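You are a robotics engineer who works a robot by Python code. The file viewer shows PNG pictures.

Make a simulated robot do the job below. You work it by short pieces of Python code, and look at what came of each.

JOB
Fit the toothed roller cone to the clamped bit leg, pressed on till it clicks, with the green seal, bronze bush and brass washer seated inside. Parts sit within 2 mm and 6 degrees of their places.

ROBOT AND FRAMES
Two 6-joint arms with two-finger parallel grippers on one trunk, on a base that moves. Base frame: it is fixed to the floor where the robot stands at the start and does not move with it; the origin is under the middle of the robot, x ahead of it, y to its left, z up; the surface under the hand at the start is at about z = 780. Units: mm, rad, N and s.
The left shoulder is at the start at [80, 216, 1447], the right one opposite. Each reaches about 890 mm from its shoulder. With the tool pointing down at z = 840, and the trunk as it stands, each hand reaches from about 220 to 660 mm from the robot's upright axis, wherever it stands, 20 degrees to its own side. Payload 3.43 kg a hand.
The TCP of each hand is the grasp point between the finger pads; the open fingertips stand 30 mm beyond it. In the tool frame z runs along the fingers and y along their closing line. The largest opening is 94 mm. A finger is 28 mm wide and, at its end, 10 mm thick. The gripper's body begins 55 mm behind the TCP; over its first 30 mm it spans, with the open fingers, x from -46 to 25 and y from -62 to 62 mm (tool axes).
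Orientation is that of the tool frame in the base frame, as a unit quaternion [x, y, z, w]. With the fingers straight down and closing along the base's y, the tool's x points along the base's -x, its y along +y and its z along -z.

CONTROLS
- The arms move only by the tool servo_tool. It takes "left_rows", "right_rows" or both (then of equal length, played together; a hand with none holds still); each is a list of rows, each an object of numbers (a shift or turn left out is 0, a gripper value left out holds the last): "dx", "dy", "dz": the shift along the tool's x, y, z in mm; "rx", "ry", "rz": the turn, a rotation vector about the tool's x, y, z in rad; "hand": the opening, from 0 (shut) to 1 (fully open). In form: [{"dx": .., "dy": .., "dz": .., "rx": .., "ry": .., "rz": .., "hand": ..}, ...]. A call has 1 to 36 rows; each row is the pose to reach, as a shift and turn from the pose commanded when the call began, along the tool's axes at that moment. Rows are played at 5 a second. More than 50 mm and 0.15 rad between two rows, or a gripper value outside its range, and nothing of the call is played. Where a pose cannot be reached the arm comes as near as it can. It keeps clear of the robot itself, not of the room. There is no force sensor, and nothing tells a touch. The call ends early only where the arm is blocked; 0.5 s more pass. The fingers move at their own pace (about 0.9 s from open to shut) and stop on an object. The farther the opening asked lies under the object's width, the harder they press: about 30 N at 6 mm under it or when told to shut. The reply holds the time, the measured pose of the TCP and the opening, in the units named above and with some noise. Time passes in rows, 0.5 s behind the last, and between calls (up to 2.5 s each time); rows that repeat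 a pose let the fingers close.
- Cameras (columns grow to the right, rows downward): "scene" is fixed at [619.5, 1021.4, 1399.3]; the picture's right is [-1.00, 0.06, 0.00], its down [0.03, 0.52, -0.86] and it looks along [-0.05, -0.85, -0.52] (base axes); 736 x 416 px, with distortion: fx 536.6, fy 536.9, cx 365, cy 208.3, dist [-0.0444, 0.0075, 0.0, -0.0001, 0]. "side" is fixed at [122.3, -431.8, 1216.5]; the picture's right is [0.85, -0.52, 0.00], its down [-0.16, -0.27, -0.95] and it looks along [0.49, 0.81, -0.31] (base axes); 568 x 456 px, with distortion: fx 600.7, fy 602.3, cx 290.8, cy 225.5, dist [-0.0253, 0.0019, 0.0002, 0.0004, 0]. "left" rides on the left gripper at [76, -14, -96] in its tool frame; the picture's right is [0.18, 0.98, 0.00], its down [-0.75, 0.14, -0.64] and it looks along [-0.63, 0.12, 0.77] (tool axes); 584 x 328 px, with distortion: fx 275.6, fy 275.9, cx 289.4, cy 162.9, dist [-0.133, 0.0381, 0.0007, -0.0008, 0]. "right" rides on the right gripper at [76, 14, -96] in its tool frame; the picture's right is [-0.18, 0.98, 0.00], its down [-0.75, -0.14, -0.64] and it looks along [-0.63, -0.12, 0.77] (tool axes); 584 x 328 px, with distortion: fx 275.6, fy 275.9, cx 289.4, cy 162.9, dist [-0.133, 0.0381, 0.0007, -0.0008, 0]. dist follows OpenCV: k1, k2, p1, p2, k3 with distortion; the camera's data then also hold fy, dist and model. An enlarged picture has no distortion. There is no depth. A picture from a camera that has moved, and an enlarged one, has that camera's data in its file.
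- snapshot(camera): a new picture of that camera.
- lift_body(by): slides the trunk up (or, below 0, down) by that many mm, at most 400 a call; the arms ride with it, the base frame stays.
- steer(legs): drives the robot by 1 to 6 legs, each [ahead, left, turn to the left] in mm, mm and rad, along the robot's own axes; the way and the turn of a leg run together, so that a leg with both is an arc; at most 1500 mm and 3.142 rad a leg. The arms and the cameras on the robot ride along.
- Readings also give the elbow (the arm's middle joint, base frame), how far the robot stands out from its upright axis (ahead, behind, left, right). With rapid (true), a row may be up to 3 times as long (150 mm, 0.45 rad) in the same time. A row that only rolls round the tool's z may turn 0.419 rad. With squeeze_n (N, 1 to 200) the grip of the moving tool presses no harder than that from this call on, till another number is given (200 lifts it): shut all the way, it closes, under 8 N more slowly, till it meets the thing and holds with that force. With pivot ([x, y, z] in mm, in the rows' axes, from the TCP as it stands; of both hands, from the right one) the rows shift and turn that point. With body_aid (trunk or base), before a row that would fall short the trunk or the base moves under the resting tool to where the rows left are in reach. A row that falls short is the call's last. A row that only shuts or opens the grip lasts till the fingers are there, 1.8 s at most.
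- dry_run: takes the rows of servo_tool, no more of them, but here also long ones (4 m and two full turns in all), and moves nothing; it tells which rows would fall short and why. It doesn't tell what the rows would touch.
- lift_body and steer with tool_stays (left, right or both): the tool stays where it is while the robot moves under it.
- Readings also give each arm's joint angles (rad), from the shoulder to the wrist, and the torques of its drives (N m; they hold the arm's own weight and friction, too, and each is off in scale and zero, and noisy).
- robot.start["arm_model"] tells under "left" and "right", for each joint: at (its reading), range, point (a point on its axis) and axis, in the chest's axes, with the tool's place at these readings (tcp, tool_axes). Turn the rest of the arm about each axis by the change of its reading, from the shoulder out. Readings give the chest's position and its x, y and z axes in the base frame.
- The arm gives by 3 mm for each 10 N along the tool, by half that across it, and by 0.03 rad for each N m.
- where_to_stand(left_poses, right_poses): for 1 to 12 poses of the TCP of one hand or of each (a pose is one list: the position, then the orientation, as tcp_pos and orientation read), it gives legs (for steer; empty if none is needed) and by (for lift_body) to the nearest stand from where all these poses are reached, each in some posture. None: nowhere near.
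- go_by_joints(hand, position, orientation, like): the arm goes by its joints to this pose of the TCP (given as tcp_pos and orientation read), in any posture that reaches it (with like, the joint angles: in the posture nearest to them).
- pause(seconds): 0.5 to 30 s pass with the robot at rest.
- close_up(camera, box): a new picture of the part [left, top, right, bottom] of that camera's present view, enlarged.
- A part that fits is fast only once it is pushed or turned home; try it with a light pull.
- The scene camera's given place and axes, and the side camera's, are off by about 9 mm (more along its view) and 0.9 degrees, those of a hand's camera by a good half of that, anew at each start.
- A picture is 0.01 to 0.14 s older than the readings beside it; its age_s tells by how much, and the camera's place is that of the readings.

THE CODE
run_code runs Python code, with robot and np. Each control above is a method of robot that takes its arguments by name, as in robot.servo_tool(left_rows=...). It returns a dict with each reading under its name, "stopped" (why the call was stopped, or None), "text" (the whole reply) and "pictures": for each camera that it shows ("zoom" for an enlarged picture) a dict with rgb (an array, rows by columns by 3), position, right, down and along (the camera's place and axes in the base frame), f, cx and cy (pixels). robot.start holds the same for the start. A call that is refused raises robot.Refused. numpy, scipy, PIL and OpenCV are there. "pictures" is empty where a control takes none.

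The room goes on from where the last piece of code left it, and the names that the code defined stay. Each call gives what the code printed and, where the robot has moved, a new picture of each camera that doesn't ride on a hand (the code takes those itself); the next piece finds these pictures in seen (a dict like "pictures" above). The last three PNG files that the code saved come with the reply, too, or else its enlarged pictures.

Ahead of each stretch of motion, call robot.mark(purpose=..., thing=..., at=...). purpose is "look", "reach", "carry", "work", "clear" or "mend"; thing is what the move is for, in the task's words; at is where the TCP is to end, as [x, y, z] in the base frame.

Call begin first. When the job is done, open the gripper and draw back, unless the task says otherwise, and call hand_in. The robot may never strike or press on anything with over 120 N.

Request:
begin()

```text
The code runs in /workdir/runs/start0.
clock: 0.0
left_tcp_pos: [214.7, 236.1, 999.4]
left_orientation: [0.001, 1.0, -0.001, 0.001]
left_opening: 93.7
left_joint angles: [0.152, -0.602, 0.0, 2.536, 0.0, -1.93, -0.154]
left_joint torques: [0.44, -2.29, -0.27, 7.73, 0.02, -0.01, 0.03]
left_elbow: [-93.9, 190.1, 1128.0]
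right_tcp_pos: [618.5, 25.4, 1099.5]
right_orientation: [0.0, 1.0, -0.001, 0.001]
right_opening: 94.2
right_joint angles: [-0.421, 0.787, 0.0, 1.178, 0.0, -1.965, 0.421]
right_joint torques: [-2.11, 29.61, -0.53, 6.41, 0.03, 0.07, -0.35]
right_elbow: [340.5, -99.3, 1218.5]
trunk travel left (down, up): [-778.0, 62.0]
robot x, y, heading: [-2.7, 2.7, -0.002]
stands out: [670.0, 332.0, 305.0, 308.0]
chest position: [0.9, 0.4, 1446.6]
chest axes: [[1.0, 0.0, -0.0002], [0.0, 1.0, -0.0001], [0.0002, 0.0001, 1.0]]
at 0 s; pictures: scene, side
```

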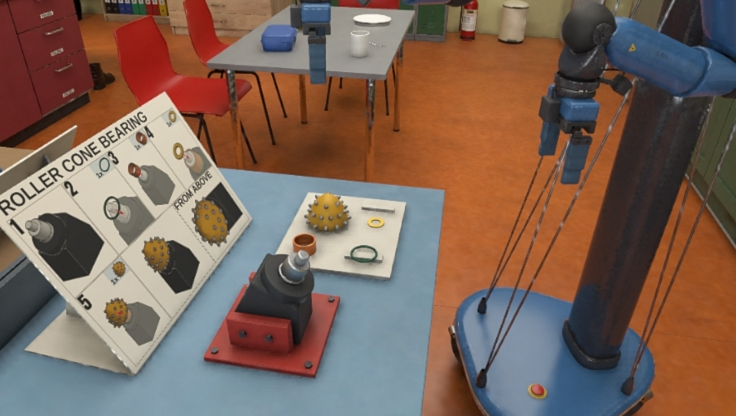

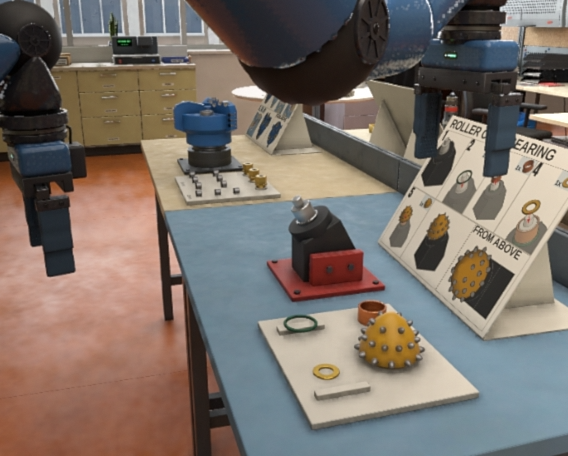

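```python
from PIL import Image
import json
print(robot.start.keys())
for k,v in robot.start['pictures'].items():
    print(k,{a:b for a,b in v.items() if a!='rgb'})
print(robot.start['arm_model'])
def cu(cam,box,name):
    r=robot.close_up(camera=cam,box=box)
    p=r['pictures']['zoom']
    Image.fromarray(p['rgb']).save(name)
    print(name,p['rgb'].shape,{a:b for a,b in p.items() if a!='rgb'})
    return p
z1=cu('scene',[0,85,260,380],'a.png')
z2=cu('scene',[200,230,350,385],'b.png')
z3=cu('scene',[270,180,420,290],'c.png')
```

```text
dict_keys(['stopped', 'text', 'clock', 'left_tcp_pos', 'left_orientation', 'left_opening', 'left_joint angles', 'left_joint torques', 'left_elbow', 'right_tcp_pos', 'right_orientation', 'right_opening', 'right_joint angles', 'right_joint torques', 'right_elbow', 'trunk travel left (down, up)', 'robot x, y, heading', 'stands out', 'chest position', 'chest axes', 'pictures', 'arm_model'])
scene {'position': array([ 619.5, 1021.4, 1399.3]), 'right': array([-0.9984,  0.0571,  0.    ]), 'down': array([ 0.0295,  0.5163, -0.8559]), 'along': array([-0.0489, -0.8545, -0.5171]), 'f': 536.6, 'cx': 365.0, 'cy': 208.3, 'fy': 536.9, 'dist': array([-0.0444,  0.0075,  0.    , -0.0001,  0.    ]), 'model': 'radial', 'age_s': 0.077}
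right {'position': array([ 543.1,   39.9, 1195.2]), 'right': array([0.1848, 0.9828, 0.0016]), 'down': array([ 0.7539, -0.1428,  0.6413]), 'along': array([ 0.6304, -0.1172, -0.7673]), 'f': 275.6, 'cx': 289.4, 'cy': 162.9, 'fy': 275.9, 'dist': array([-0.133 ,  0.0381,  0.0007, -0.0008,  0.    ]), 'model': 'radial', 'age_s': 0.019}
left {'position': array([ 137.3,  220.7, 1096.4]), 'right': array([-1.817e-01,  9.834e-01,  5.000e-04]), 'down': array([0.7522, 0.1387, 0.6442]), 'along': array([ 0.6334,  0.1175, -0.7648]), 'f': 275.6, 'cx': 289.4, 'cy': 162.9, 'fy': 275.9, 'dist': array([-0.133 ,  0.0381,  0.0007, -0.0008,  0.    ]), 'model': 'radial', 'age_s': 0.033}
side {'position': array([ 122.3, -431.8, 1216.5]), 'right': array([ 0.8544, -0.5196,  0.    ]), 'down': array([-0.1614, -0.2654, -0.9505]), 'along': array([ 0.4938,  0.8122, -0.3106]), 'f': 600.7, 'cx': 290.8, 'cy': 225.5, 'fy': 602.3, 'dist': array([-0.0253,  0.0019,  0.0002,  0.0004,  0.    ]), 'model': 'radial', 'age_s': 0.06}
{'left': {'at': [0.15237, -0.60196, 0.0, 2.53527, 0.0007, -1.93051, -0.15289], 'range': [[-1.8675, 1.8675], [-1.15192, 2.16421], [0.0, 0.0], [0.03491, 2.56563], [-2.86234, 2.86234], [-2.00713, 2.00713], [-3.00197, 3.00197]], 'point': [[79.7, 215.5, 102.1], [79.8, 215.5, 0.2], [18.9, 206.2, -89.4], [-92.9, 189.1, -319.5], [14.0, 205.5, -318.0], [213.5, 236.1, -241.4], [213.8, 236.1, -311.4]], 'axis': [[-0.0002, -0.0001, 1.0], [0.1517, -0.9884, 0.0], [0.0, 0.0, 0.0], [0.1517, -0.9884, 0.0], [-0.9241, -0.1418, -0.3548], [0.1515, -0.9885, 0.0006], [-0.003, 0.0002, 1.0]], 'slides': [False, False, False, False, False, False, False], 'tcp': [214.2, 236.1, -446.4], 'tool_axes': [[-1.0, 0.0009, -0.003], [0.0009, 1.0, -0.0002], [0.003, -0.0002, -1.0]]}, 'right': {'at': [-0.4201, 0.78732, 0.0, 1.1774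, 0.00017, -1.96472, 0.42062], 'range': [[-1.8675, 1.8675], [-1.15192, 2.16421], [0.0, 0.0], [0.03491, 2.56563], [-2.86234, 2.86234], [-2.00713, 2.00713], [-3.00197, 3.00197]], 'point': [[79.7, -215.7, 102.1], [79.8, -215.7, 0.2], [150.1, -184.3, -76.5], [338.1, -100.3, -229.3], [436.8, -56.2, -224.4], [618.8, 25.1, -141.5], [618.8, 25.1, -211.5]], 'axis': [[0.0002, 0.0001, -1.0], [0.4079, -0.913, 0.0], [0.0, 0.0, 0.0], [0.4079, -0.913, 0.0], [0.843, 0.3766, 0.3841], [0.4079, -0.913, -0.0001], [0.0002, 0.0002, -1.0]], 'slides': [False, False, False, False, False, False, False], 'tcp': [618.8, 25.1, -346.5], 'tool_axes': [[-1.0, 0.0005, -0.0002], [0.0005, 1.0, 0.0002], [0.0002, 0.0002, -1.0]]}}
a.png (416, 736, 3) {'position': array([ 619.5, 1021.4, 1399.3]), 'right': array([-0.9984,  0.0571,  0.    ]), 'down': array([ 0.0295,  0.5163, -0.8559]), 'along': array([-0.0489, -0.8545, -0.5171]), 'f': 739.8, 'cx': 528.7, 'cy': 173.6, 'age_s': 0.077}
b.png (416, 736, 3) {'position': array([ 619.5, 1021.4, 1399.3]), 'right': array([-0.9984,  0.0571,  0.    ]), 'down': array([ 0.0295,  0.5163, -0.8559]), 'along': array([-0.0489, -0.8545, -0.5171]), 'f': 1426.3, 'cx': 609.0, 'cy': -57.7, 'age_s': 0.077}
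c.png (416, 736, 3) {'position': array([ 619.5, 1021.4, 1399.3]), 'right': array([-0.9984,  0.0571,  0.    ]), 'down': array([ 0.0295,  0.5163, -0.8559]), 'along': array([-0.0489, -0.8545, -0.5171]), 'f': 2025.1, 'cx': 443.6, 'cy': 106.9, 'age_s': 0.077}
at 0 s; pictures: a.png, b.png, c.png
```

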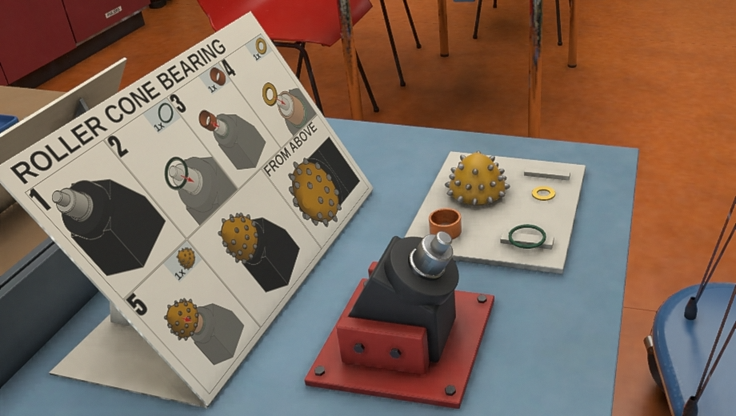

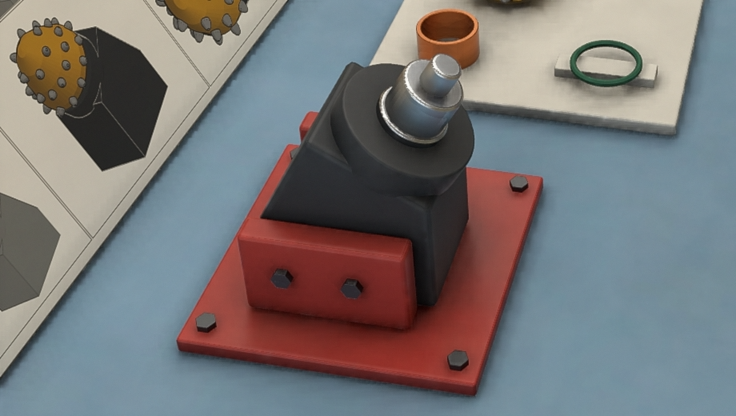

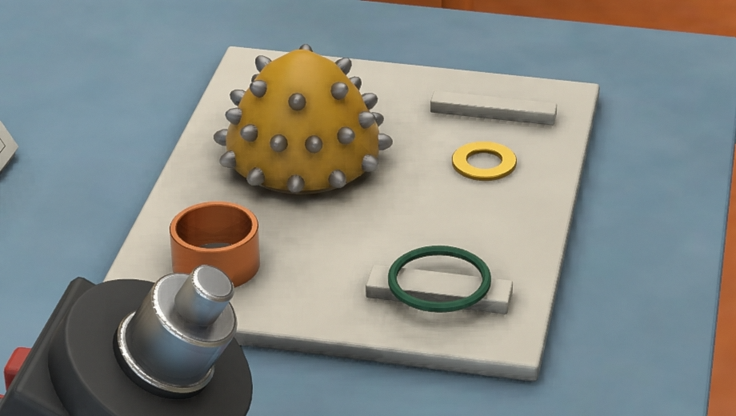

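```python
z4=cu('side',[375,110,568,340],'a.png')
z5=cu('side',[265,180,385,305],'b.png')
z6=cu('side',[255,285,485,435],'c.png')
```

```text
a.png (453, 568, 3) {'position': array([ 122.3, -431.8, 1216.5]), 'right': array([ 0.8544, -0.5196,  0.    ]), 'down': array([-0.1614, -0.2654, -0.9505]), 'along': array([ 0.4938,  0.8122, -0.3106]), 'f': 1179.7, 'cx': -13.4, 'cy': 227.5, 'age_s': 0.06}
b.png (453, 568, 3) {'position': array([ 122.3, -431.8, 1216.5]), 'right': array([ 0.8544, -0.5196,  0.    ]), 'down': array([-0.1614, -0.2654, -0.9505]), 'along': array([ 0.4938,  0.8122, -0.3106]), 'f': 2182.5, 'cx': 159.6, 'cy': 164.9, 'age_s': 0.06}
c.png (453, 568, 3) {'position': array([ 122.3, -431.8, 1216.5]), 'right': array([ 0.8544, -0.5196,  0.    ]), 'down': array([-0.1614, -0.2654, -0.9505]), 'along': array([ 0.4938,  0.8122, -0.3106]), 'f': 1476.7, 'cx': 88.2, 'cy': -104.7, 'age_s': 0.06}
at 0 s; pictures: a.png, b.png, c.png
```

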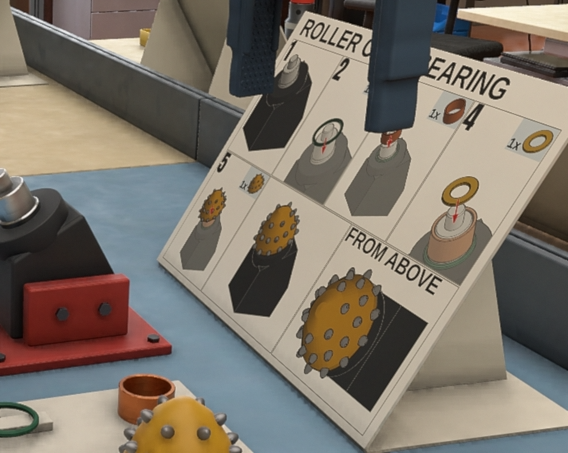

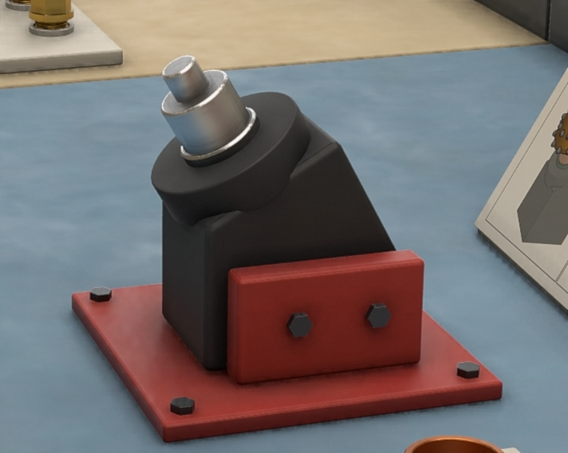

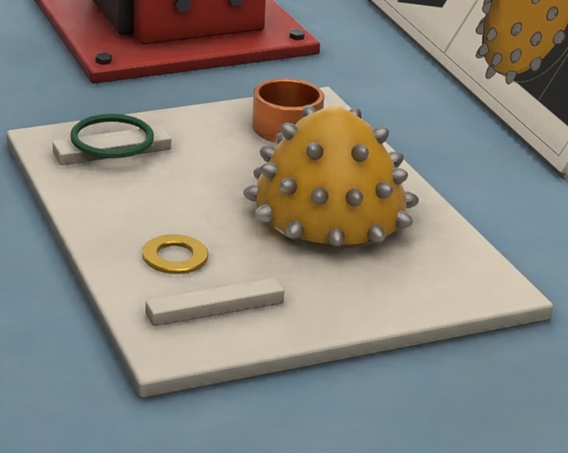

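```python
def snap(cam,name=None,scale=2):
    r=robot.snapshot(camera=cam)
    p=r['pictures'][cam]
    if name:
        im=Image.fromarray(p['rgb']); im=im.resize((im.width*scale,im.height*scale),Image.LANCZOS); im.save(name)
    return p
pr0=snap('right','a.png'); pl0=snap('left','b.png')
z7=cu('scene',[0,90,200,290],'c.png')
```

```text
c.png (416, 736, 3) {'position': array([ 619.5, 1021.4, 1399.3]), 'right': array([-0.9984,  0.0571,  0.    ]), 'down': array([ 0.0295,  0.5163, -0.8559]), 'along': array([-0.0489, -0.8545, -0.5171]), 'f': 1093.2, 'cx': 781.3, 'cy': 246.1, 'age_s': 0.077}
at 0 s; pictures: a.png, b.png, c.png
```

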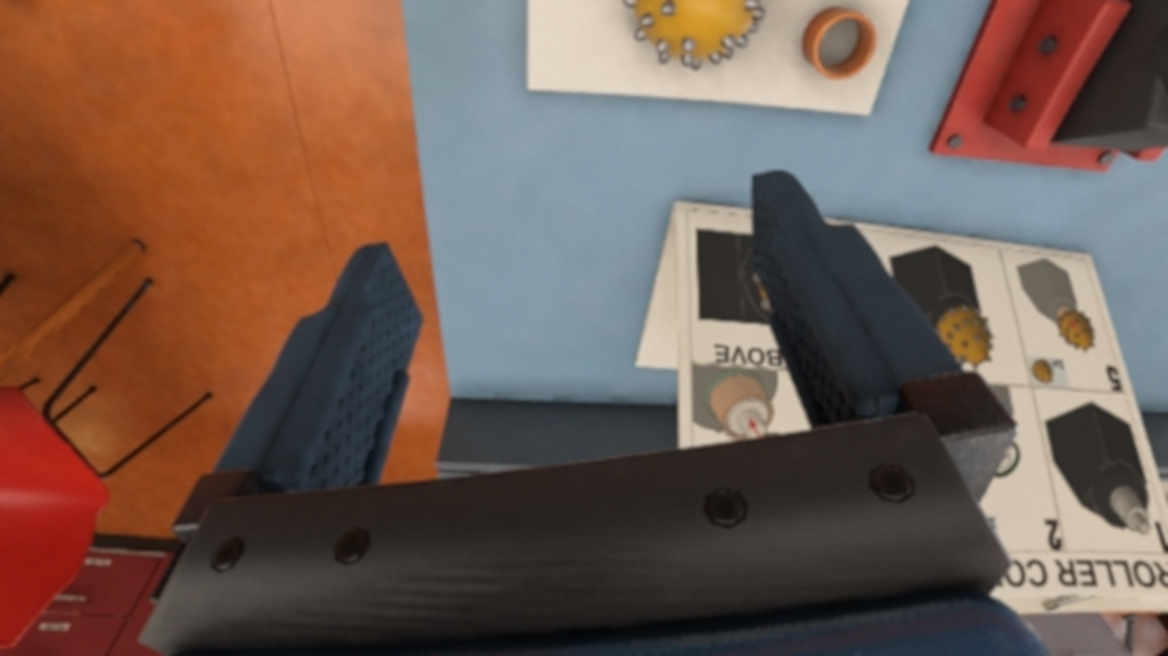

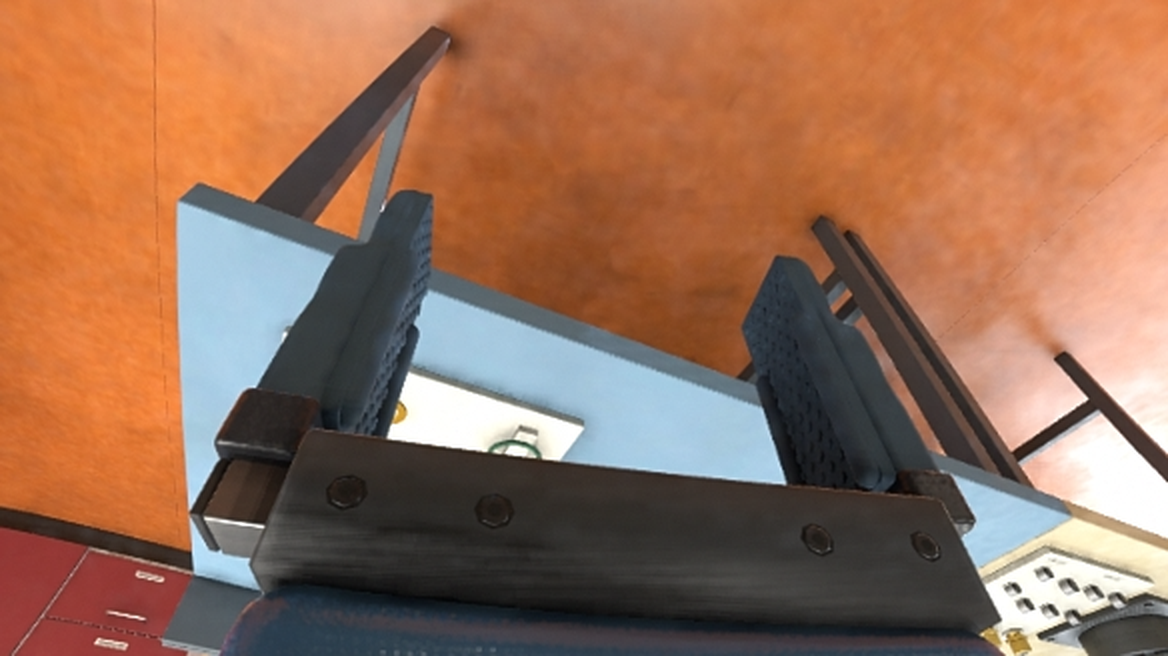

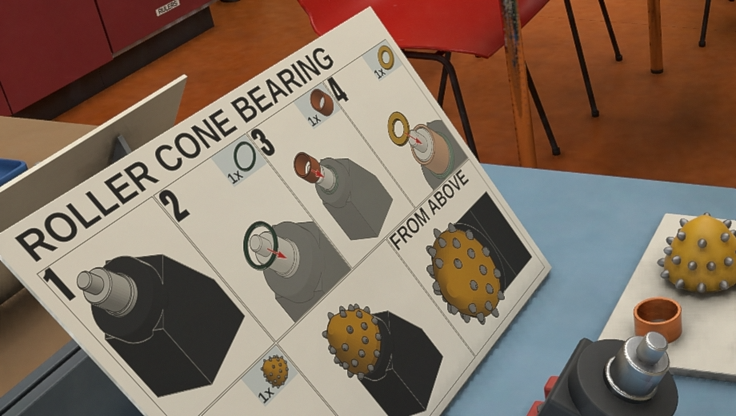

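```python
Z={}
Z['sc_leg']=cu('scene',[240,240,362,309],'a.png')
Z['sd_leg']=cu('side',[265,185,359,260],'b.png')
Z['sc_seal']=cu('scene',[300,205,422,274],'c.png')
```

```text
a.png (416, 736, 3) {'position': array([ 619.5, 1021.4, 1399.3]), 'right': array([-0.9984,  0.0571,  0.    ]), 'down': array([ 0.0295,  0.5163, -0.8559]), 'along': array([-0.0489, -0.8545, -0.5171]), 'f': 3217.8, 'cx': 753.2, 'cy': -190.1, 'age_s': 0.077}
b.png (453, 568, 3) {'position': array([ 122.3, -431.8, 1216.5]), 'right': array([ 0.8544, -0.5196,  0.    ]), 'down': array([-0.1614, -0.2654, -0.9505]), 'along': array([ 0.4938,  0.8122, -0.3106]), 'f': 3628.4, 'cx': 155.6, 'cy': 244.6, 'age_s': 0.06}
c.png (416, 736, 3) {'position': array([ 619.5, 1021.4, 1399.3]), 'right': array([-0.9984,  0.0571,  0.    ]), 'down': array([ 0.0295,  0.5163, -0.8559]), 'along': array([-0.0489, -0.8545, -0.5171]), 'f': 3229.4, 'cx': 392.2, 'cy': 20.0, 'age_s': 0.077}
at 0 s; pictures: a.png, b.png, c.png
```

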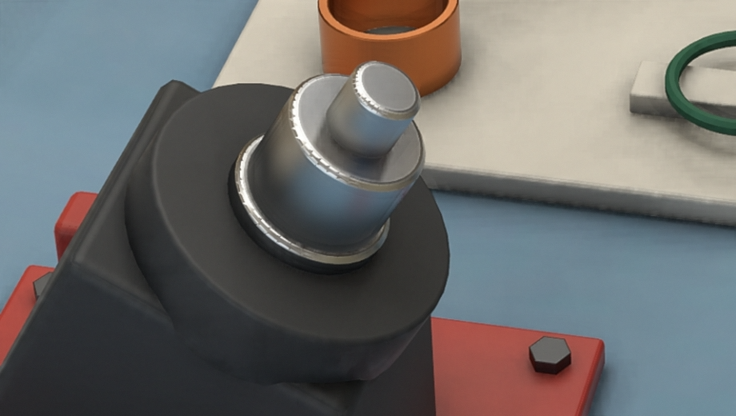

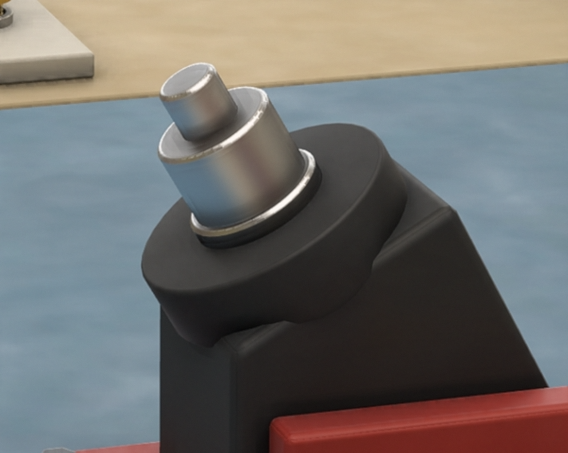

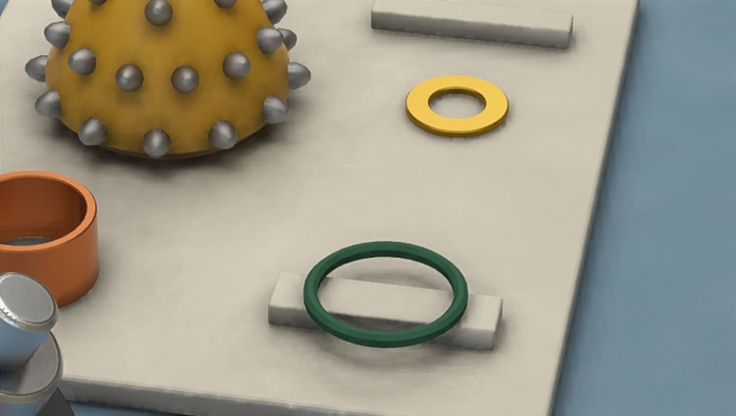

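```python
Z['sd_seal']=cu('side',[255,295,349,370],'a.png')
Z['sd_wash']=cu('side',[290,340,384,415],'b.png')
Z['sd_cone']=cu('side',[340,295,434,375],'c.png')
```

```text
a.png (453, 568, 3) {'position': array([ 122.3, -431.8, 1216.5]), 'right': array([ 0.8544, -0.5196,  0.    ]), 'down': array([-0.1614, -0.2654, -0.9505]), 'along': array([ 0.4938,  0.8122, -0.3106]), 'f': 3625.2, 'cx': 216.2, 'cy': -418.3, 'age_s': 0.06}
b.png (453, 568, 3) {'position': array([ 122.3, -431.8, 1216.5]), 'right': array([ 0.8544, -0.5196,  0.    ]), 'down': array([-0.1614, -0.2654, -0.9505]), 'along': array([ 0.4938,  0.8122, -0.3106]), 'f': 3617.4, 'cx': 5.0, 'cy': -688.6, 'age_s': 0.06}
c.png (453, 568, 3) {'position': array([ 122.3, -431.8, 1216.5]), 'right': array([ 0.8544, -0.5196,  0.    ]), 'down': array([-0.1614, -0.2654, -0.9505]), 'along': array([ 0.4938,  0.8122, -0.3106]), 'f': 3396.0, 'cx': -261.1, 'cy': -392.1, 'age_s': 0.06}
at 0 s; pictures: a.png, b.png, c.png
```

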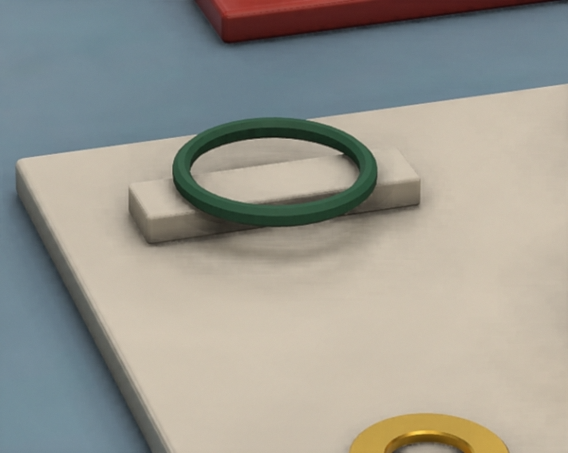

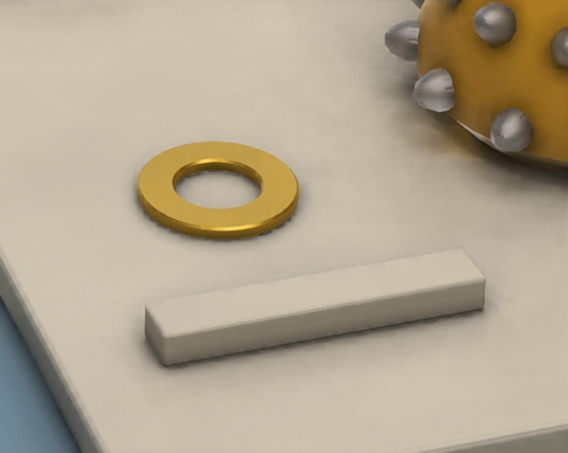

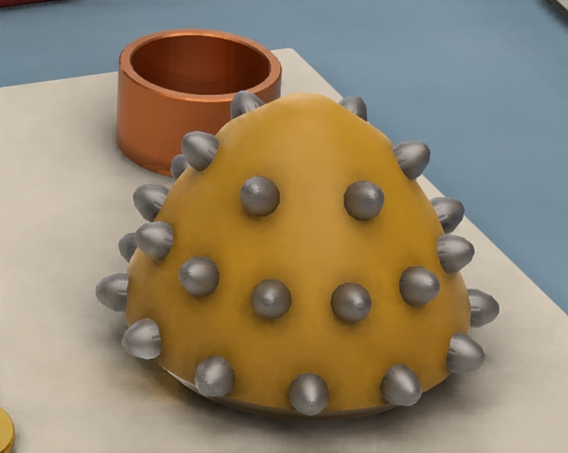

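```python
import cv2
from scipy.spatial.transform import Rotation as Rot
from scipy.optimize import least_squares
np.set_printoptions(precision=3,suppress=True,linewidth=150)
def Rcam(p):
    R=np.array([p['right'],p['down'],p['along']],float).T
    u,s,vt=np.linalg.svd(R); return u@vt
def norm_xy(p,uv):
    uv=np.array(uv,float).reshape(-1,2)
    if 'dist' in p and p['dist'] is not None:
        K=np.array([[p['f'],0,p['cx']],[0,p.get('fy',p['f']),p['cy']],[0,0,1]])
        return cv2.undistortPointsIter(uv.reshape(-1,1,2),K,np.array(p['dist'],float),None,None,(cv2.TERM_CRITERIA_COUNT|cv2.TERM_CRITERIA_EPS,100,1e-10)).reshape(-1,2)
    return (uv-[p['cx'],p['cy']])/p['f']
def ray(p,uv):
    n=norm_xy(p,uv)[0]
    d=Rcam(p)@np.array([n[0],n[1],1]); return np.array(p['position'],float),d/np.linalg.norm(d)
def proj(p,X):
    X=np.array(X,float).reshape(-1,3)
    c=(X-p['position'])@Rcam(p)
    x=c[:,0]/c[:,2]; y=c[:,1]/c[:,2]
    if 'dist' in p and p['dist'] is not None:
        k1,k2,p1,p2,k3=p['dist']; r2=x*x+y*y; g=1+k1*r2+k2*r2*r2+k3*r2**3
        x,y=x*g+2*p1*x*y+p2*(r2+2*x*x), y*g+p1*(r2+2*y*y)+2*p2*x*y
    return np.c_[p['cx']+p['f']*x,p['cy']+p.get('fy',p['f'])*y]
def tri(*obs):
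    A=np.zeros((3,3));b=np.zeros(3);rs=[]
    for p,uv in obs:
        o,d=ray(p,uv);M=np.eye(3)-np.outer(d,d);A+=M;b+=M@o;rs.append((o,M))
    X=np.linalg.solve(A,b)
    return X,[round(float(np.linalg.norm(M@(X-o))),2) for o,M in rs]
def onz(p,uv,z):
    o,d=ray(p,uv);return o+d*(z-o[2])/d[2]
print('pin top',tri((Z['sc_leg'],(388,88)),(Z['sd_leg'],(187,79))))
print('shoulder',tri((Z['sc_leg'],(358,130)),(Z['sd_leg'],(214,124))))
print('disc',tri((Z['sc_leg'],(300,213)),(Z['sd_leg'],(264,206))))
print('seal',tri((Z['sc_seal'],(386,293)),(Z['sd_seal'],(275,171))))
print('washer',tri((Z['sc_seal'],(457,103)),(Z['sd_wash'],(218,185))))
print('bush top',tri((z3,(214,224)),(Z['sd_cone'],(200,64))))
print('cone top',tri((z3,(304,52)),(Z['sd_cone'],(306,100))))
print('tray corners',tri((z3,(599,85)),(z6,(141,387))),tri((z3,(230,47)),(z6,(552,307))),tri((z3,(538,367)),(z6,(7,131))))
print('bolts',tri((z2,(518,182)),(z5,(182,404))),tri((z2,(457,357)),(z5,(100,292))))
```

```text
pin top (array([659.071, 411.598, 947.384]), [13.72, 13.72])
shoulder (array([666.891, 409.153, 933.561]), [13.9, 13.9])
disc (array([682.536, 406.325, 907.159]), [14.0, 14.0])
seal (array([560.67 , 231.124, 814.235]), [17.46, 17.46])
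washer (array([528.924, 115.987, 806.912]), [19.2, 19.2])
bush top (array([670.751, 203.911, 828.249]), [18.14, 18.14])
cone top (array([625.427, 110.286, 869.606]), [18.63, 18.63])
tray corners (array([455.346,  33.841, 803.061]), [20.13, 20.13]) (array([669.857, -11.636, 802.579]), [21.28, 21.28]) (array([518.072, 284.995, 802.796]), [16.43, 16.43])
bolts (array([622.902, 343.156, 807.019]), [16.45, 16.45]) (array([657.413, 482.178, 807.36 ]), [14.61, 14.61])
at 0 s; pictures: none, as the robot has not moved
```

```python
Z['sc_rf']=cu('scene',[260,20,382,89],'a.png')
Z['sc_lf']=cu('scene',[500,120,622,189],'b.png')
Z['sd_rf']=cu('side',[410,100,524,191],'c.png')
```

```text
a.png (416, 736, 3) {'position': array([ 619.5, 1021.4, 1399.3]), 'right': array([-0.998,  0.057,  0.   ]), 'down': array([ 0.029,  0.516, -0.856]), 'along': array([-0.049, -0.855, -0.517]), 'f': 3187.1, 'cx': 631.1, 'cy': 1125.6, 'age_s': 0.077}
b.png (416, 736, 3) {'position': array([ 619.5, 1021.4, 1399.3]), 'right': array([-0.998,  0.057,  0.   ]), 'down': array([ 0.029,  0.516, -0.856]), 'along': array([-0.049, -0.855, -0.517]), 'f': 3170.4, 'cx': -800.2, 'cy': 528.9, 'age_s': 0.077}
c.png (453, 568, 3) {'position': array([ 122.3, -431.8, 1216.5]), 'right': array([ 0.854, -0.52 ,  0.   ]), 'down': array([-0.161, -0.265, -0.951]), 'along': array([ 0.494,  0.812, -0.311]), 'f': 2969.4, 'cx': -589.9, 'cy': 622.5, 'age_s': 0.06}
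at 0 s; pictures: a.png, b.png, c.png
```

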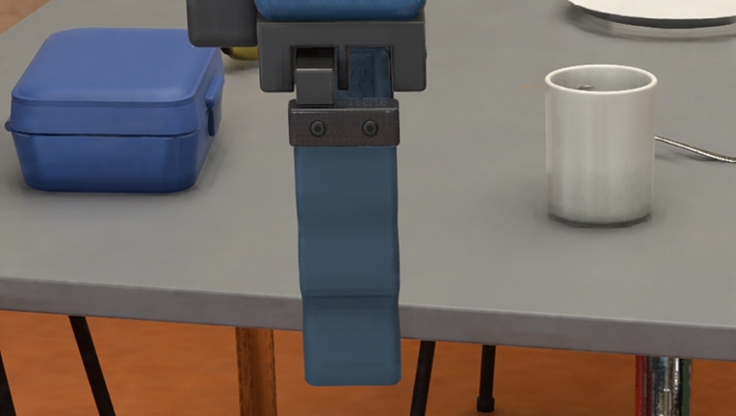

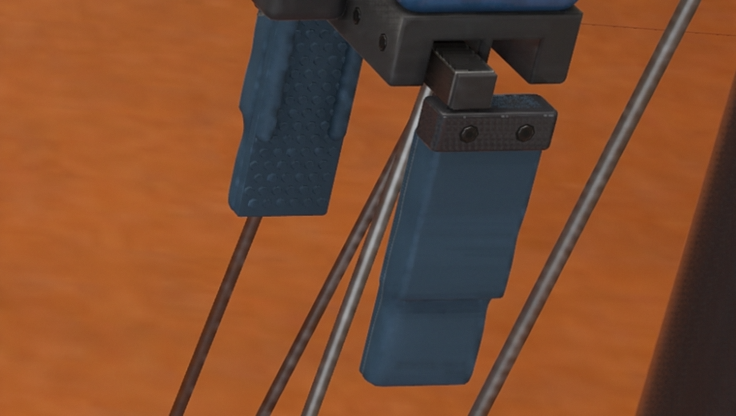

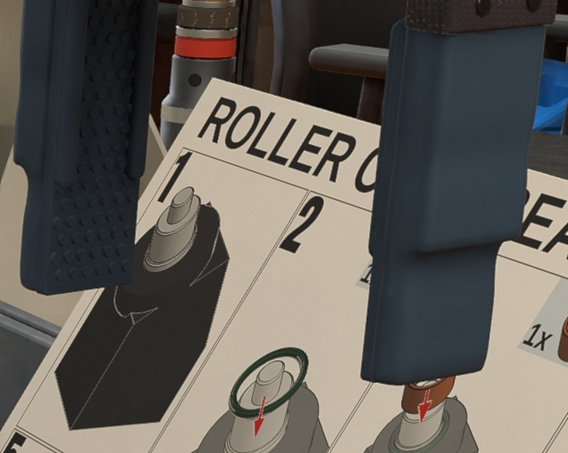

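```python
Z['sd_lf']=cu('side',[0,205,94,280],'a.png')
Z['r_tray']=cu('right',[255,0,455,112],'b.png')
Z['r_plate']=cu('right',[424,0,584,90],'c.png')
```

```text
a.png (453, 568, 3) {'position': array([ 122.3, -431.8, 1216.5]), 'right': array([ 0.854, -0.52 ,  0.   ]), 'down': array([-0.161, -0.265, -0.951]), 'along': array([ 0.494,  0.812, -0.311]), 'f': 3577.8, 'cx': 1743.5, 'cy': 124.9, 'age_s': 0.06}
b.png (327, 584, 3) {'position': array([ 543.1,   39.9, 1195.2]), 'right': array([0.185, 0.983, 0.002]), 'down': array([ 0.754, -0.143,  0.641]), 'along': array([ 0.63 , -0.117, -0.767]), 'f': 708.3, 'cx': 104.7, 'cy': 458.7, 'age_s': 0.019}
c.png (327, 584, 3) {'position': array([ 543.1,   39.9, 1195.2]), 'right': array([0.185, 0.983, 0.002]), 'down': array([ 0.754, -0.143,  0.641]), 'along': array([ 0.63 , -0.117, -0.767]), 'f': 828.4, 'cx': -422.2, 'cy': 555.7, 'age_s': 0.019}
at 0 s; pictures: a.png, b.png, c.png
```

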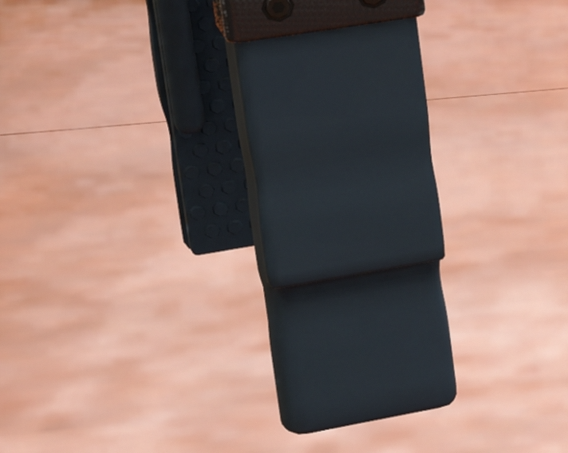

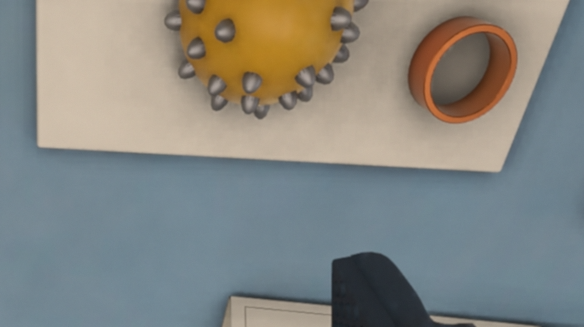

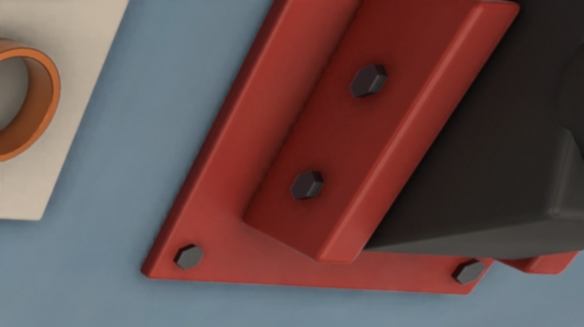

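```python
Z['l_tray']=cu('left',[180,170,320,249],'a.png')
Z['l_f1']=cu('left',[80,70,250,166],'b.png')
Z['l_f2']=cu('left',[340,100,470,173],'c.png')
```

```text
a.png (327, 584, 3) {'position': array([ 137.3,  220.7, 1096.4]), 'right': array([-0.182,  0.983,  0.001]), 'down': array([0.752, 0.139, 0.644]), 'along': array([ 0.633,  0.117, -0.765]), 'f': 1103.6, 'cx': 456.0, 'cy': -28.6, 'age_s': 0.033}
b.png (327, 584, 3) {'position': array([ 137.3,  220.7, 1096.4]), 'right': array([-0.182,  0.983,  0.001]), 'down': array([0.752, 0.139, 0.644]), 'along': array([ 0.633,  0.117, -0.765]), 'f': 853.9, 'cx': 706.4, 'cy': 315.5, 'age_s': 0.033}
c.png (327, 584, 3) {'position': array([ 137.3,  220.7, 1096.4]), 'right': array([-0.182,  0.983,  0.001]), 'down': array([0.752, 0.139, 0.644]), 'along': array([ 0.633,  0.117, -0.765]), 'f': 1133.8, 'cx': -209.5, 'cy': 279.8, 'age_s': 0.033}
at 0 s; pictures: a.png, b.png, c.png
```

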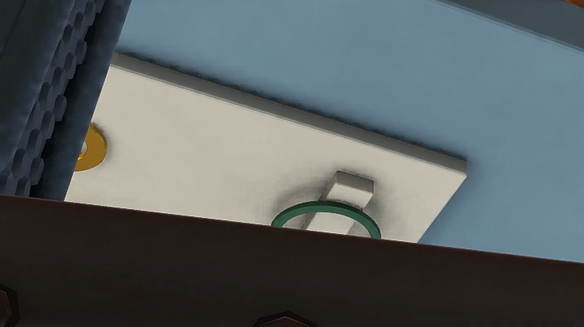

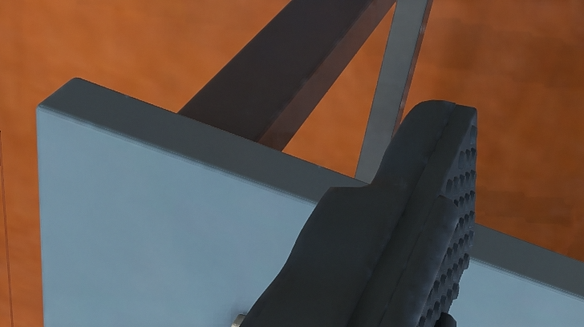

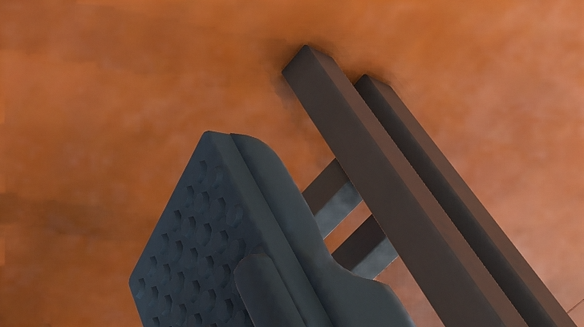

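```python
Z['sc_tc']=cu('scene',[340,170,462,239],'a.png')
Z['sc_plate']=cu('scene',[200,280,370,385],'b.png')
Z['sd_plate']=cu('side',[262,230,390,305],'c.png')
```

```text
a.png (416, 736, 3) {'position': array([ 619.5, 1021.4, 1399.3]), 'right': array([-0.998,  0.057,  0.   ]), 'down': array([ 0.029,  0.516, -0.856]), 'along': array([-0.049, -0.855, -0.517]), 'f': 3229.4, 'cx': 150.9, 'cy': 230.7, 'age_s': 0.077}
b.png (416, 736, 3) {'position': array([ 619.5, 1021.4, 1399.3]), 'right': array([-0.998,  0.057,  0.   ]), 'down': array([ 0.029,  0.516, -0.856]), 'along': array([-0.049, -0.855, -0.517]), 'f': 2096.5, 'cx': 683.3, 'cy': -280.3, 'age_s': 0.077}
c.png (453, 568, 3) {'position': array([ 122.3, -431.8, 1216.5]), 'right': array([ 0.854, -0.52 ,  0.   ]), 'down': array([-0.161, -0.265, -0.951]), 'along': array([ 0.494,  0.812, -0.311]), 'f': 2663.1, 'cx': 127.8, 'cy': 40.7, 'age_s': 0.06}
at 0 s; pictures: a.png, b.png, c.png
```

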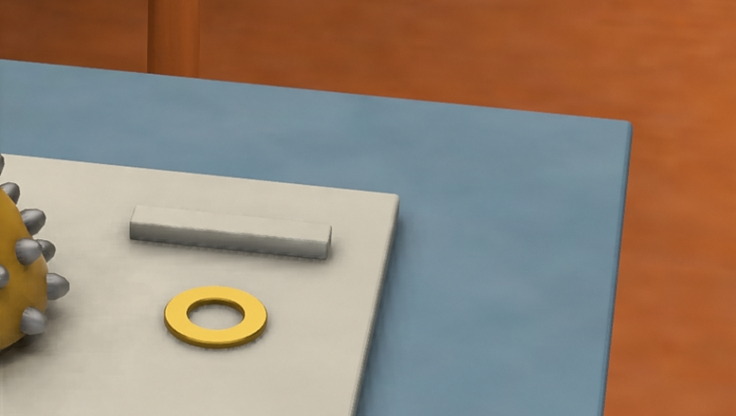

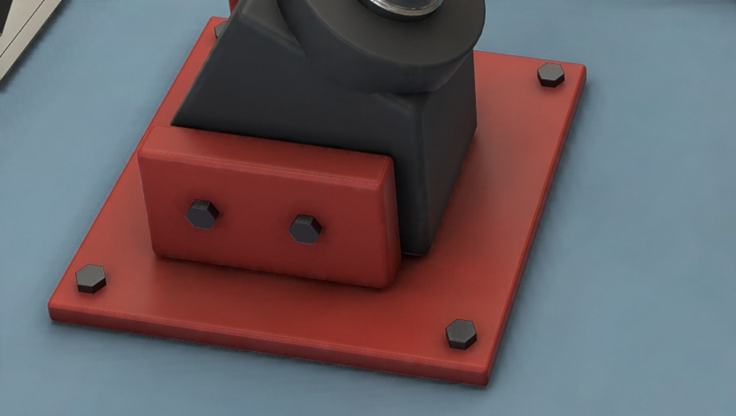

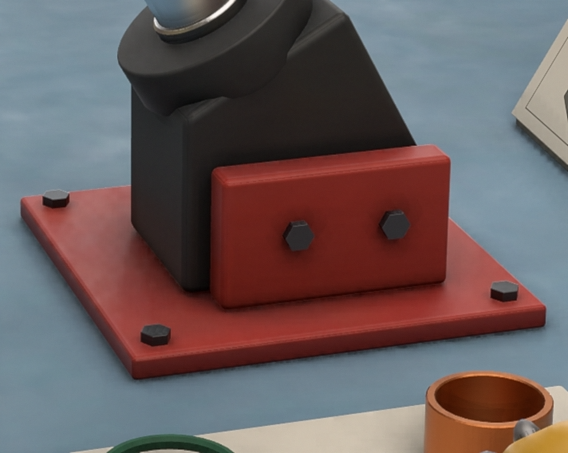

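```python
CAM={c:np.zeros(6) for c in ['scene','side','left','right']}
def camof(p):
    if 'cam' in p: return p['cam']
    pos=np.array(p['position'])
    if np.linalg.norm(pos-[619.5,1021.4,1399.3])<1: return 'scene'
    if np.linalg.norm(pos-[122.3,-431.8,1216.5])<1: return 'side'
    return None
for k,p in Z.items():
    p['cam']={'sc':'scene','sd':'side','l':'left','r':'right'}[k.split('_')[0]]
def corr(p,c=None):
    if c is None: c=CAM[camof(p)]
    R=Rcam(p); q=dict(p)
    q['position']=np.array(p['position'])+R@c[:3]
    R2=R@Rot.from_rotvec(c[3:]).as_matrix()
    q['right'],q['down'],q['along']=R2.T
    return q
OBS=[] # (pic, name, uv, sigma_px)
def ob(p,name,uv,s=1.5): OBS.append((p,name,np.array(uv,float),s))
# bolts (top centres)
ob(Z['sc_plate'],'b_mm',(551,71));ob(Z['sd_plate'],'b_mm',(155.5,331));ob(Z['sc_leg'],'b_mm',(550,350))
ob(Z['sc_plate'],'b_mp',(461.5,330));ob(Z['sd_plate'],'b_mp',(55.5,195.5))
ob(Z['sc_plate'],'b_pp',(90,275));ob(Z['r_plate'],'b_pp',(470.5,271.5))
ob(Z['sd_plate'],'b_pm',(504.5,287));ob(Z['r_plate'],'b_pm',(190,257.5))
ob(Z['sd_plate'],'cb1',(300,236.5));ob(Z['r_plate'],'cb1',(365,81))
ob(Z['sd_plate'],'cb2',(397,225));ob(Z['r_plate'],'cb2',(303,186))
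ob(Z['sc_leg'],'pin',(388,88),2);ob(Z['sd_leg'],'pin',(187,79),2)
ob(Z['sc_seal'],'seal',(386,293),2);ob(Z['sd_seal'],'seal',(275,171),2)
ob(Z['sc_seal'],'washer',(457,102.5));ob(Z['sd_wash'],'washer',(218,185))
ob(z3,'bush',(214,224));ob(Z['sd_cone'],'bush',(200,64));ob(Z['r_tray'],'bush',(471,73))
ob(Z['sc_tc'],'t_mm',(399,195),2);ob(z6,'t_mm',(141,387),2)
ob(z3,'t_pm',(229,46),2);ob(z6,'t_pm',(552,307),2);ob(Z['r_tray'],'t_pm',(38,147),2)
ob(z3,'t_mp',(538,367),2);ob(Z['sd_seal'],'t_mp',(17,160),3);ob(Z['l_tray'],'t_mp',(467,175),2)
ob(Z['sd_cone'],'t_pp',(293,48),3);ob(Z['r_tray'],'t_pp',(501,172),2)
ob(Z['sc_tc'],'tab',(632,122),3);ob(Z['l_f1'],'tab',(37,108),2)
ob(Z['l_tray'],'bar_mp',(373,193),2);ob(Z['sc_seal'],'bar_mp',(496,330),3);ob(Z['sd_seal'],'bar_mp',(129,185),3)
ob(Z['l_tray'],'bar_mm',(334,184),2);ob(Z['sc_seal'],'bar_mm',(502,298),3);ob(Z['sd_seal'],'bar_mm',(150,219),3)
st=robot.start
def pose(r,h): return np.array(r[h+'_tcp_pos'],float),Rot.from_quat(r[h+'_orientation']).as_matrix()
FIX={}
def toolpt(name,r,h,v,s=1.2):
    t,R=pose(r,h); FIX[name]=(t+R@np.array(v,float),s)
toolpt('rf_po',st,'right',(0,56,29.5));ob(Z['sc_rf'],'rf_po',(353,385),2)
toolpt('lf_po',st,'left',(0,56,29.5));ob(Z['sc_lf'],'lf_po',(420,385),2)
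toolpt('lf_mi',st,'left',(0,-47,30));ob(Z['sc_lf'],'lf_mi',(283,215),2)
toolpt('rf_pi',st,'right',(0,47,30));ob(Z['sd_rf'],'rf_pi',(90,291),2)
toolpt('rf_mo',st,'right',(0,-56,29.5));ob(Z['sd_rf'],'rf_mo',(425,379),2)
toolpt('lf_mo',st,'left',(0,-56,29.5));ob(Z['sd_lf'],'lf_mo',(372,420),2)
LEVEL=[(['b_mm','b_mp','b_pp','b_pm'],0.2),(['t_mm','t_pm','t_mp','t_pp'],0.3),(['cb1','cb2'],0.2),(['bar_mp','bar_mm'],0.2)]
PTS={}
def BA(verbose=True):
    names=sorted({o[1] for o in OBS}); cams=list(CAM)
    x0=[CAM[c] for c in cams]
    for n in names:
        if n in PTS: x0.append(PTS[n])
        elif n in FIX: x0.append(FIX[n][0])
        else: x0.append(tri(*[(corr(o[0]),o[2]) for o in OBS if o[1]==n])[0])
    x0=np.concatenate(x0)
    def unpack(x):
        return {c:x[6*i:6*i+6] for i,c in enumerate(cams)},{n:x[24+3*i:27+3*i] for i,n in enumerate(names)}
    def res(x):
        C,P=unpack(x);r=[];cache={}
        for p,n,uv,s in OBS:
            if id(p) not in cache: cache[id(p)]=corr(p,C[camof(p)])
            r+=list((proj(cache[id(p)],P[n])[0]-uv)/s)
        for c in cams:
            k=1 if c in('scene','side') else 0.55
            r+=list(C[c]/(k*np.array([5,5,8,.01,.01,.01])))
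        for n,(v,s) in FIX.items():
            if n in P: r+=list((P[n]-v)/s)
        for g,s in LEVEL:
            zz=np.array([P[n][2] for n in g]); r+=list((zz-zz.mean())/s)
        return np.array(r)
    sol=least_squares(res,x0,x_scale=np.r_[np.tile([1,1,1,.001,.001,.001],4),np.ones(3*len(names))])
    C,P=unpack(sol.x); CAM.update({c:v.copy() for c,v in C.items()}); PTS.update({n:v.copy() for n,v in P.items()})
    cov=np.linalg.inv(sol.jac.T@sol.jac); sd=np.sqrt(np.diag(cov)); Cs,Ps=unpack(sd)
    if verbose:
        print('cost',sol.cost,len(sol.fun)-len(x0))
        for c in cams: print(c,C[c][:3],np.degrees(C[c][3:]),'+-',Cs[c][:3],np.degrees(Cs[c][3:]))
        for n in names: print(n,P[n],Ps[n].round(1),[tuple(sol.fun[2*i:2*i+2].round(1).tolist()) for i,o in enumerate(OBS) if o[1]==n])
BA()
```

```text
cost 14.93467742702416 53
scene [8.571 5.959 4.647] [-0.882  1.302 -0.083] +- [3.363 3.051 2.924] [0.181 0.189 0.139]
side [ 1.65  -1.382 -8.208] [-0.537 -0.049 -0.213] +- [2.504 2.262 2.021] [0.181 0.188 0.131]
left [-2.015 -0.281 -1.435] [ 0.112 -0.22  -0.142] +- [2.039 2.013 3.976] [0.231 0.242 0.239]
right [ 0.107  0.461 -0.698] [-0.045 -0.121  0.648] +- [1.791 1.912 2.206] [0.252 0.22  0.191]
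b_mm [607.936 344.155 792.977] [1.1 1.7 1.4] [(-0.0, 0.3), (0.1, 0.0), (0.1, -0.1)]
b_mp [643.728 483.303 792.954] [1.5 1.9 1.4] [(0.2, -0.0), (0.2, -0.3)]
b_pm [747.735 308.448 792.976] [1.6 1.8 1.4] [(0.1, 0.1), (0.1, -0.0)]
b_pp [783.328 447.843 792.977] [1.6 2.  1.4] [(0.4, 0.2), (-0.0, 0.6)]
bar_mm [509.85  233.504 796.656] [1.1 1.5 1.1] [(0.1, -0.3), (-0.3, -0.4), (-0.1, -0.2)]
bar_mp [513.46  250.355 796.682] [1.1 1.5 1.1] [(-0.3, 0.3), (-0.3, 0.3), (-0.4, 0.3)]
bush [654.009 201.882 813.523] [1.1 1.5 1.2] [(0.4, 0.4), (-0.1, -0.2), (-0.4, 0.4)]
cb1 [671.607 340.956 819.288] [1.5 2.  1.7] [(0.2, -0.1), (0.1, -0.1)]
cb2 [710.623 330.808 819.297] [1.6 2.  1.7] [(0.1, 0.2), (0.1, -0.0)]
lf_mi [214.858 188.743 969.901] [0.9 1.1 0.9] [(0.1, 0.2)]
lf_mo [214.244 180.06  969.907] [1.  1.2 1. ] [(0.1, -0.0)]
lf_po [214.984 292.099 969.582] [0.9 1.1 1. ] [(0.0, -0.1)]
pin [644.742 409.298 933.869] [1.3 1.9 1.2] [(-0.3, -0.2), (-0.3, 0.2)]
rf_mo [ 617.781  -29.725 1070.078] [1.1 1.  0.8] [(0.3, 0.0)]
rf_pi [ 619.001   71.982 1069.655] [1.  1.  0.8] [(-0.2, 0.1)]
rf_po [ 619.479   81.431 1069.649] [1.  1.2 0.9] [(0.4, -0.1)]
seal [545.318 233.498 799.728] [1.  1.4 1.1] [(-0.2, -0.1), (-0.1, 0.1)]
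t_mm [438.808  38.461 787.943] [1.1 1.5 1.1] [(-0.0, -0.5), (-0.2, -0.5)]
t_mp [503.699 289.858 788.128] [1.1 1.5 1.1] [(-0.5, 0.2), (-0.1, 0.5), (0.2, -0.3)]
t_pm [651.458 -15.47  788.039] [1.4 1.6 1.1] [(-0.3, 0.1), (0.8, -0.3), (0.2, -1.1)]
t_pp [716.82  236.175 788.04 ] [1.7 1.9 1.1] [(-0.0, 0.0), (-0.0, 0.0)]
tab [340.812 -20.276 780.371] [1.5 3.8 2.7] [(0.2, 0.4), (-0.2, 0.2)]
washer [512.642 118.354 792.005] [0.9 1.3 1. ] [(-0.1, -0.1), (-0.1, 0.0)]
at 0 s; pictures: none, as the robot has not moved
```

```python
from PIL import ImageDraw
def basis(a):
    a=np.array(a,float);a=a/np.linalg.norm(a)
    u=np.cross([0,1,0],a);u/=np.linalg.norm(u);return u,np.cross(a,u),a
def circ(c,a,r,n=120):
    u,v,a=basis(a);t=np.linspace(0,2*np.pi,n+1)
    return np.array(c)+r*(np.outer(np.cos(t),u)+np.outer(np.sin(t),v))
def overlay(p,curves,name,scale=2,crop=None,gamma=1.0,pts=[],grid=False):
    rgb=p['rgb']
    if gamma!=1: rgb=(255*(rgb/255.)**gamma).astype(np.uint8)
    im=Image.fromarray(rgb)
    if crop is None: crop=(0,0,im.width,im.height)
    im=im.crop(crop); im=im.resize((int(im.width*scale),int(im.height*scale)),Image.BICUBIC)
    d=ImageDraw.Draw(im); q=corr(p)
    cols=['red','lime','cyan','yellow','magenta','white','orange','blue']
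    T=lambda uv:(np.array(uv)-crop[:2]+0.5)*scale-0.5
    for i,c in enumerate(curves):
        uv=T(proj(q,c))
        for a in uv: d.ellipse([a[0]-.8,a[1]-.8,a[0]+.8,a[1]+.8],fill=cols[i%8])
    for a in pts:
        a=T(a); d.line([a[0]-4,a[1],a[0]+4,a[1]],fill='red'); d.line([a[0],a[1]-4,a[0],a[1]+4],fill='red')
    if grid:
        g=grid
        for x in range((crop[0]//g+1)*g,crop[2],g):
            X=T((x,0))[0]; d.line([X,0,X,8],fill='white'); d.text((X+2,8),str(x),fill='white')
        for y in range((crop[1]//g+1)*g,crop[3],g):
            Y=T((0,y))[1]; d.line([0,Y,8,Y],fill='white'); d.text((10,Y-5),str(y),fill='white')
    im.save(name)
yaw=np.radians(-14.3); tilt=np.radians(30)
AX=np.array([-np.sin(tilt)*np.cos(yaw),-np.sin(tilt)*np.sin(yaw),np.cos(tilt)])
TOP=PTS['pin'].copy()
def spindle(TOP,AX,m):
    return [circ(TOP-AX*s,AX,r) for s,r in m]
M=[(0,7),(1,8),(15,8),(15,15),(16,16),(40,18),(46,18),(46,39)]
overlay(Z['sc_leg'],spindle(TOP,AX,M),'a.png',3,(110,40,470,360),0.7,grid=20)
overlay(Z['sd_leg'],spindle(TOP,AX,M),'b.png',3.5,(120,40,420,320),0.7,grid=20)
```

```text
at 0 s; pictures: a.png, b.png
```

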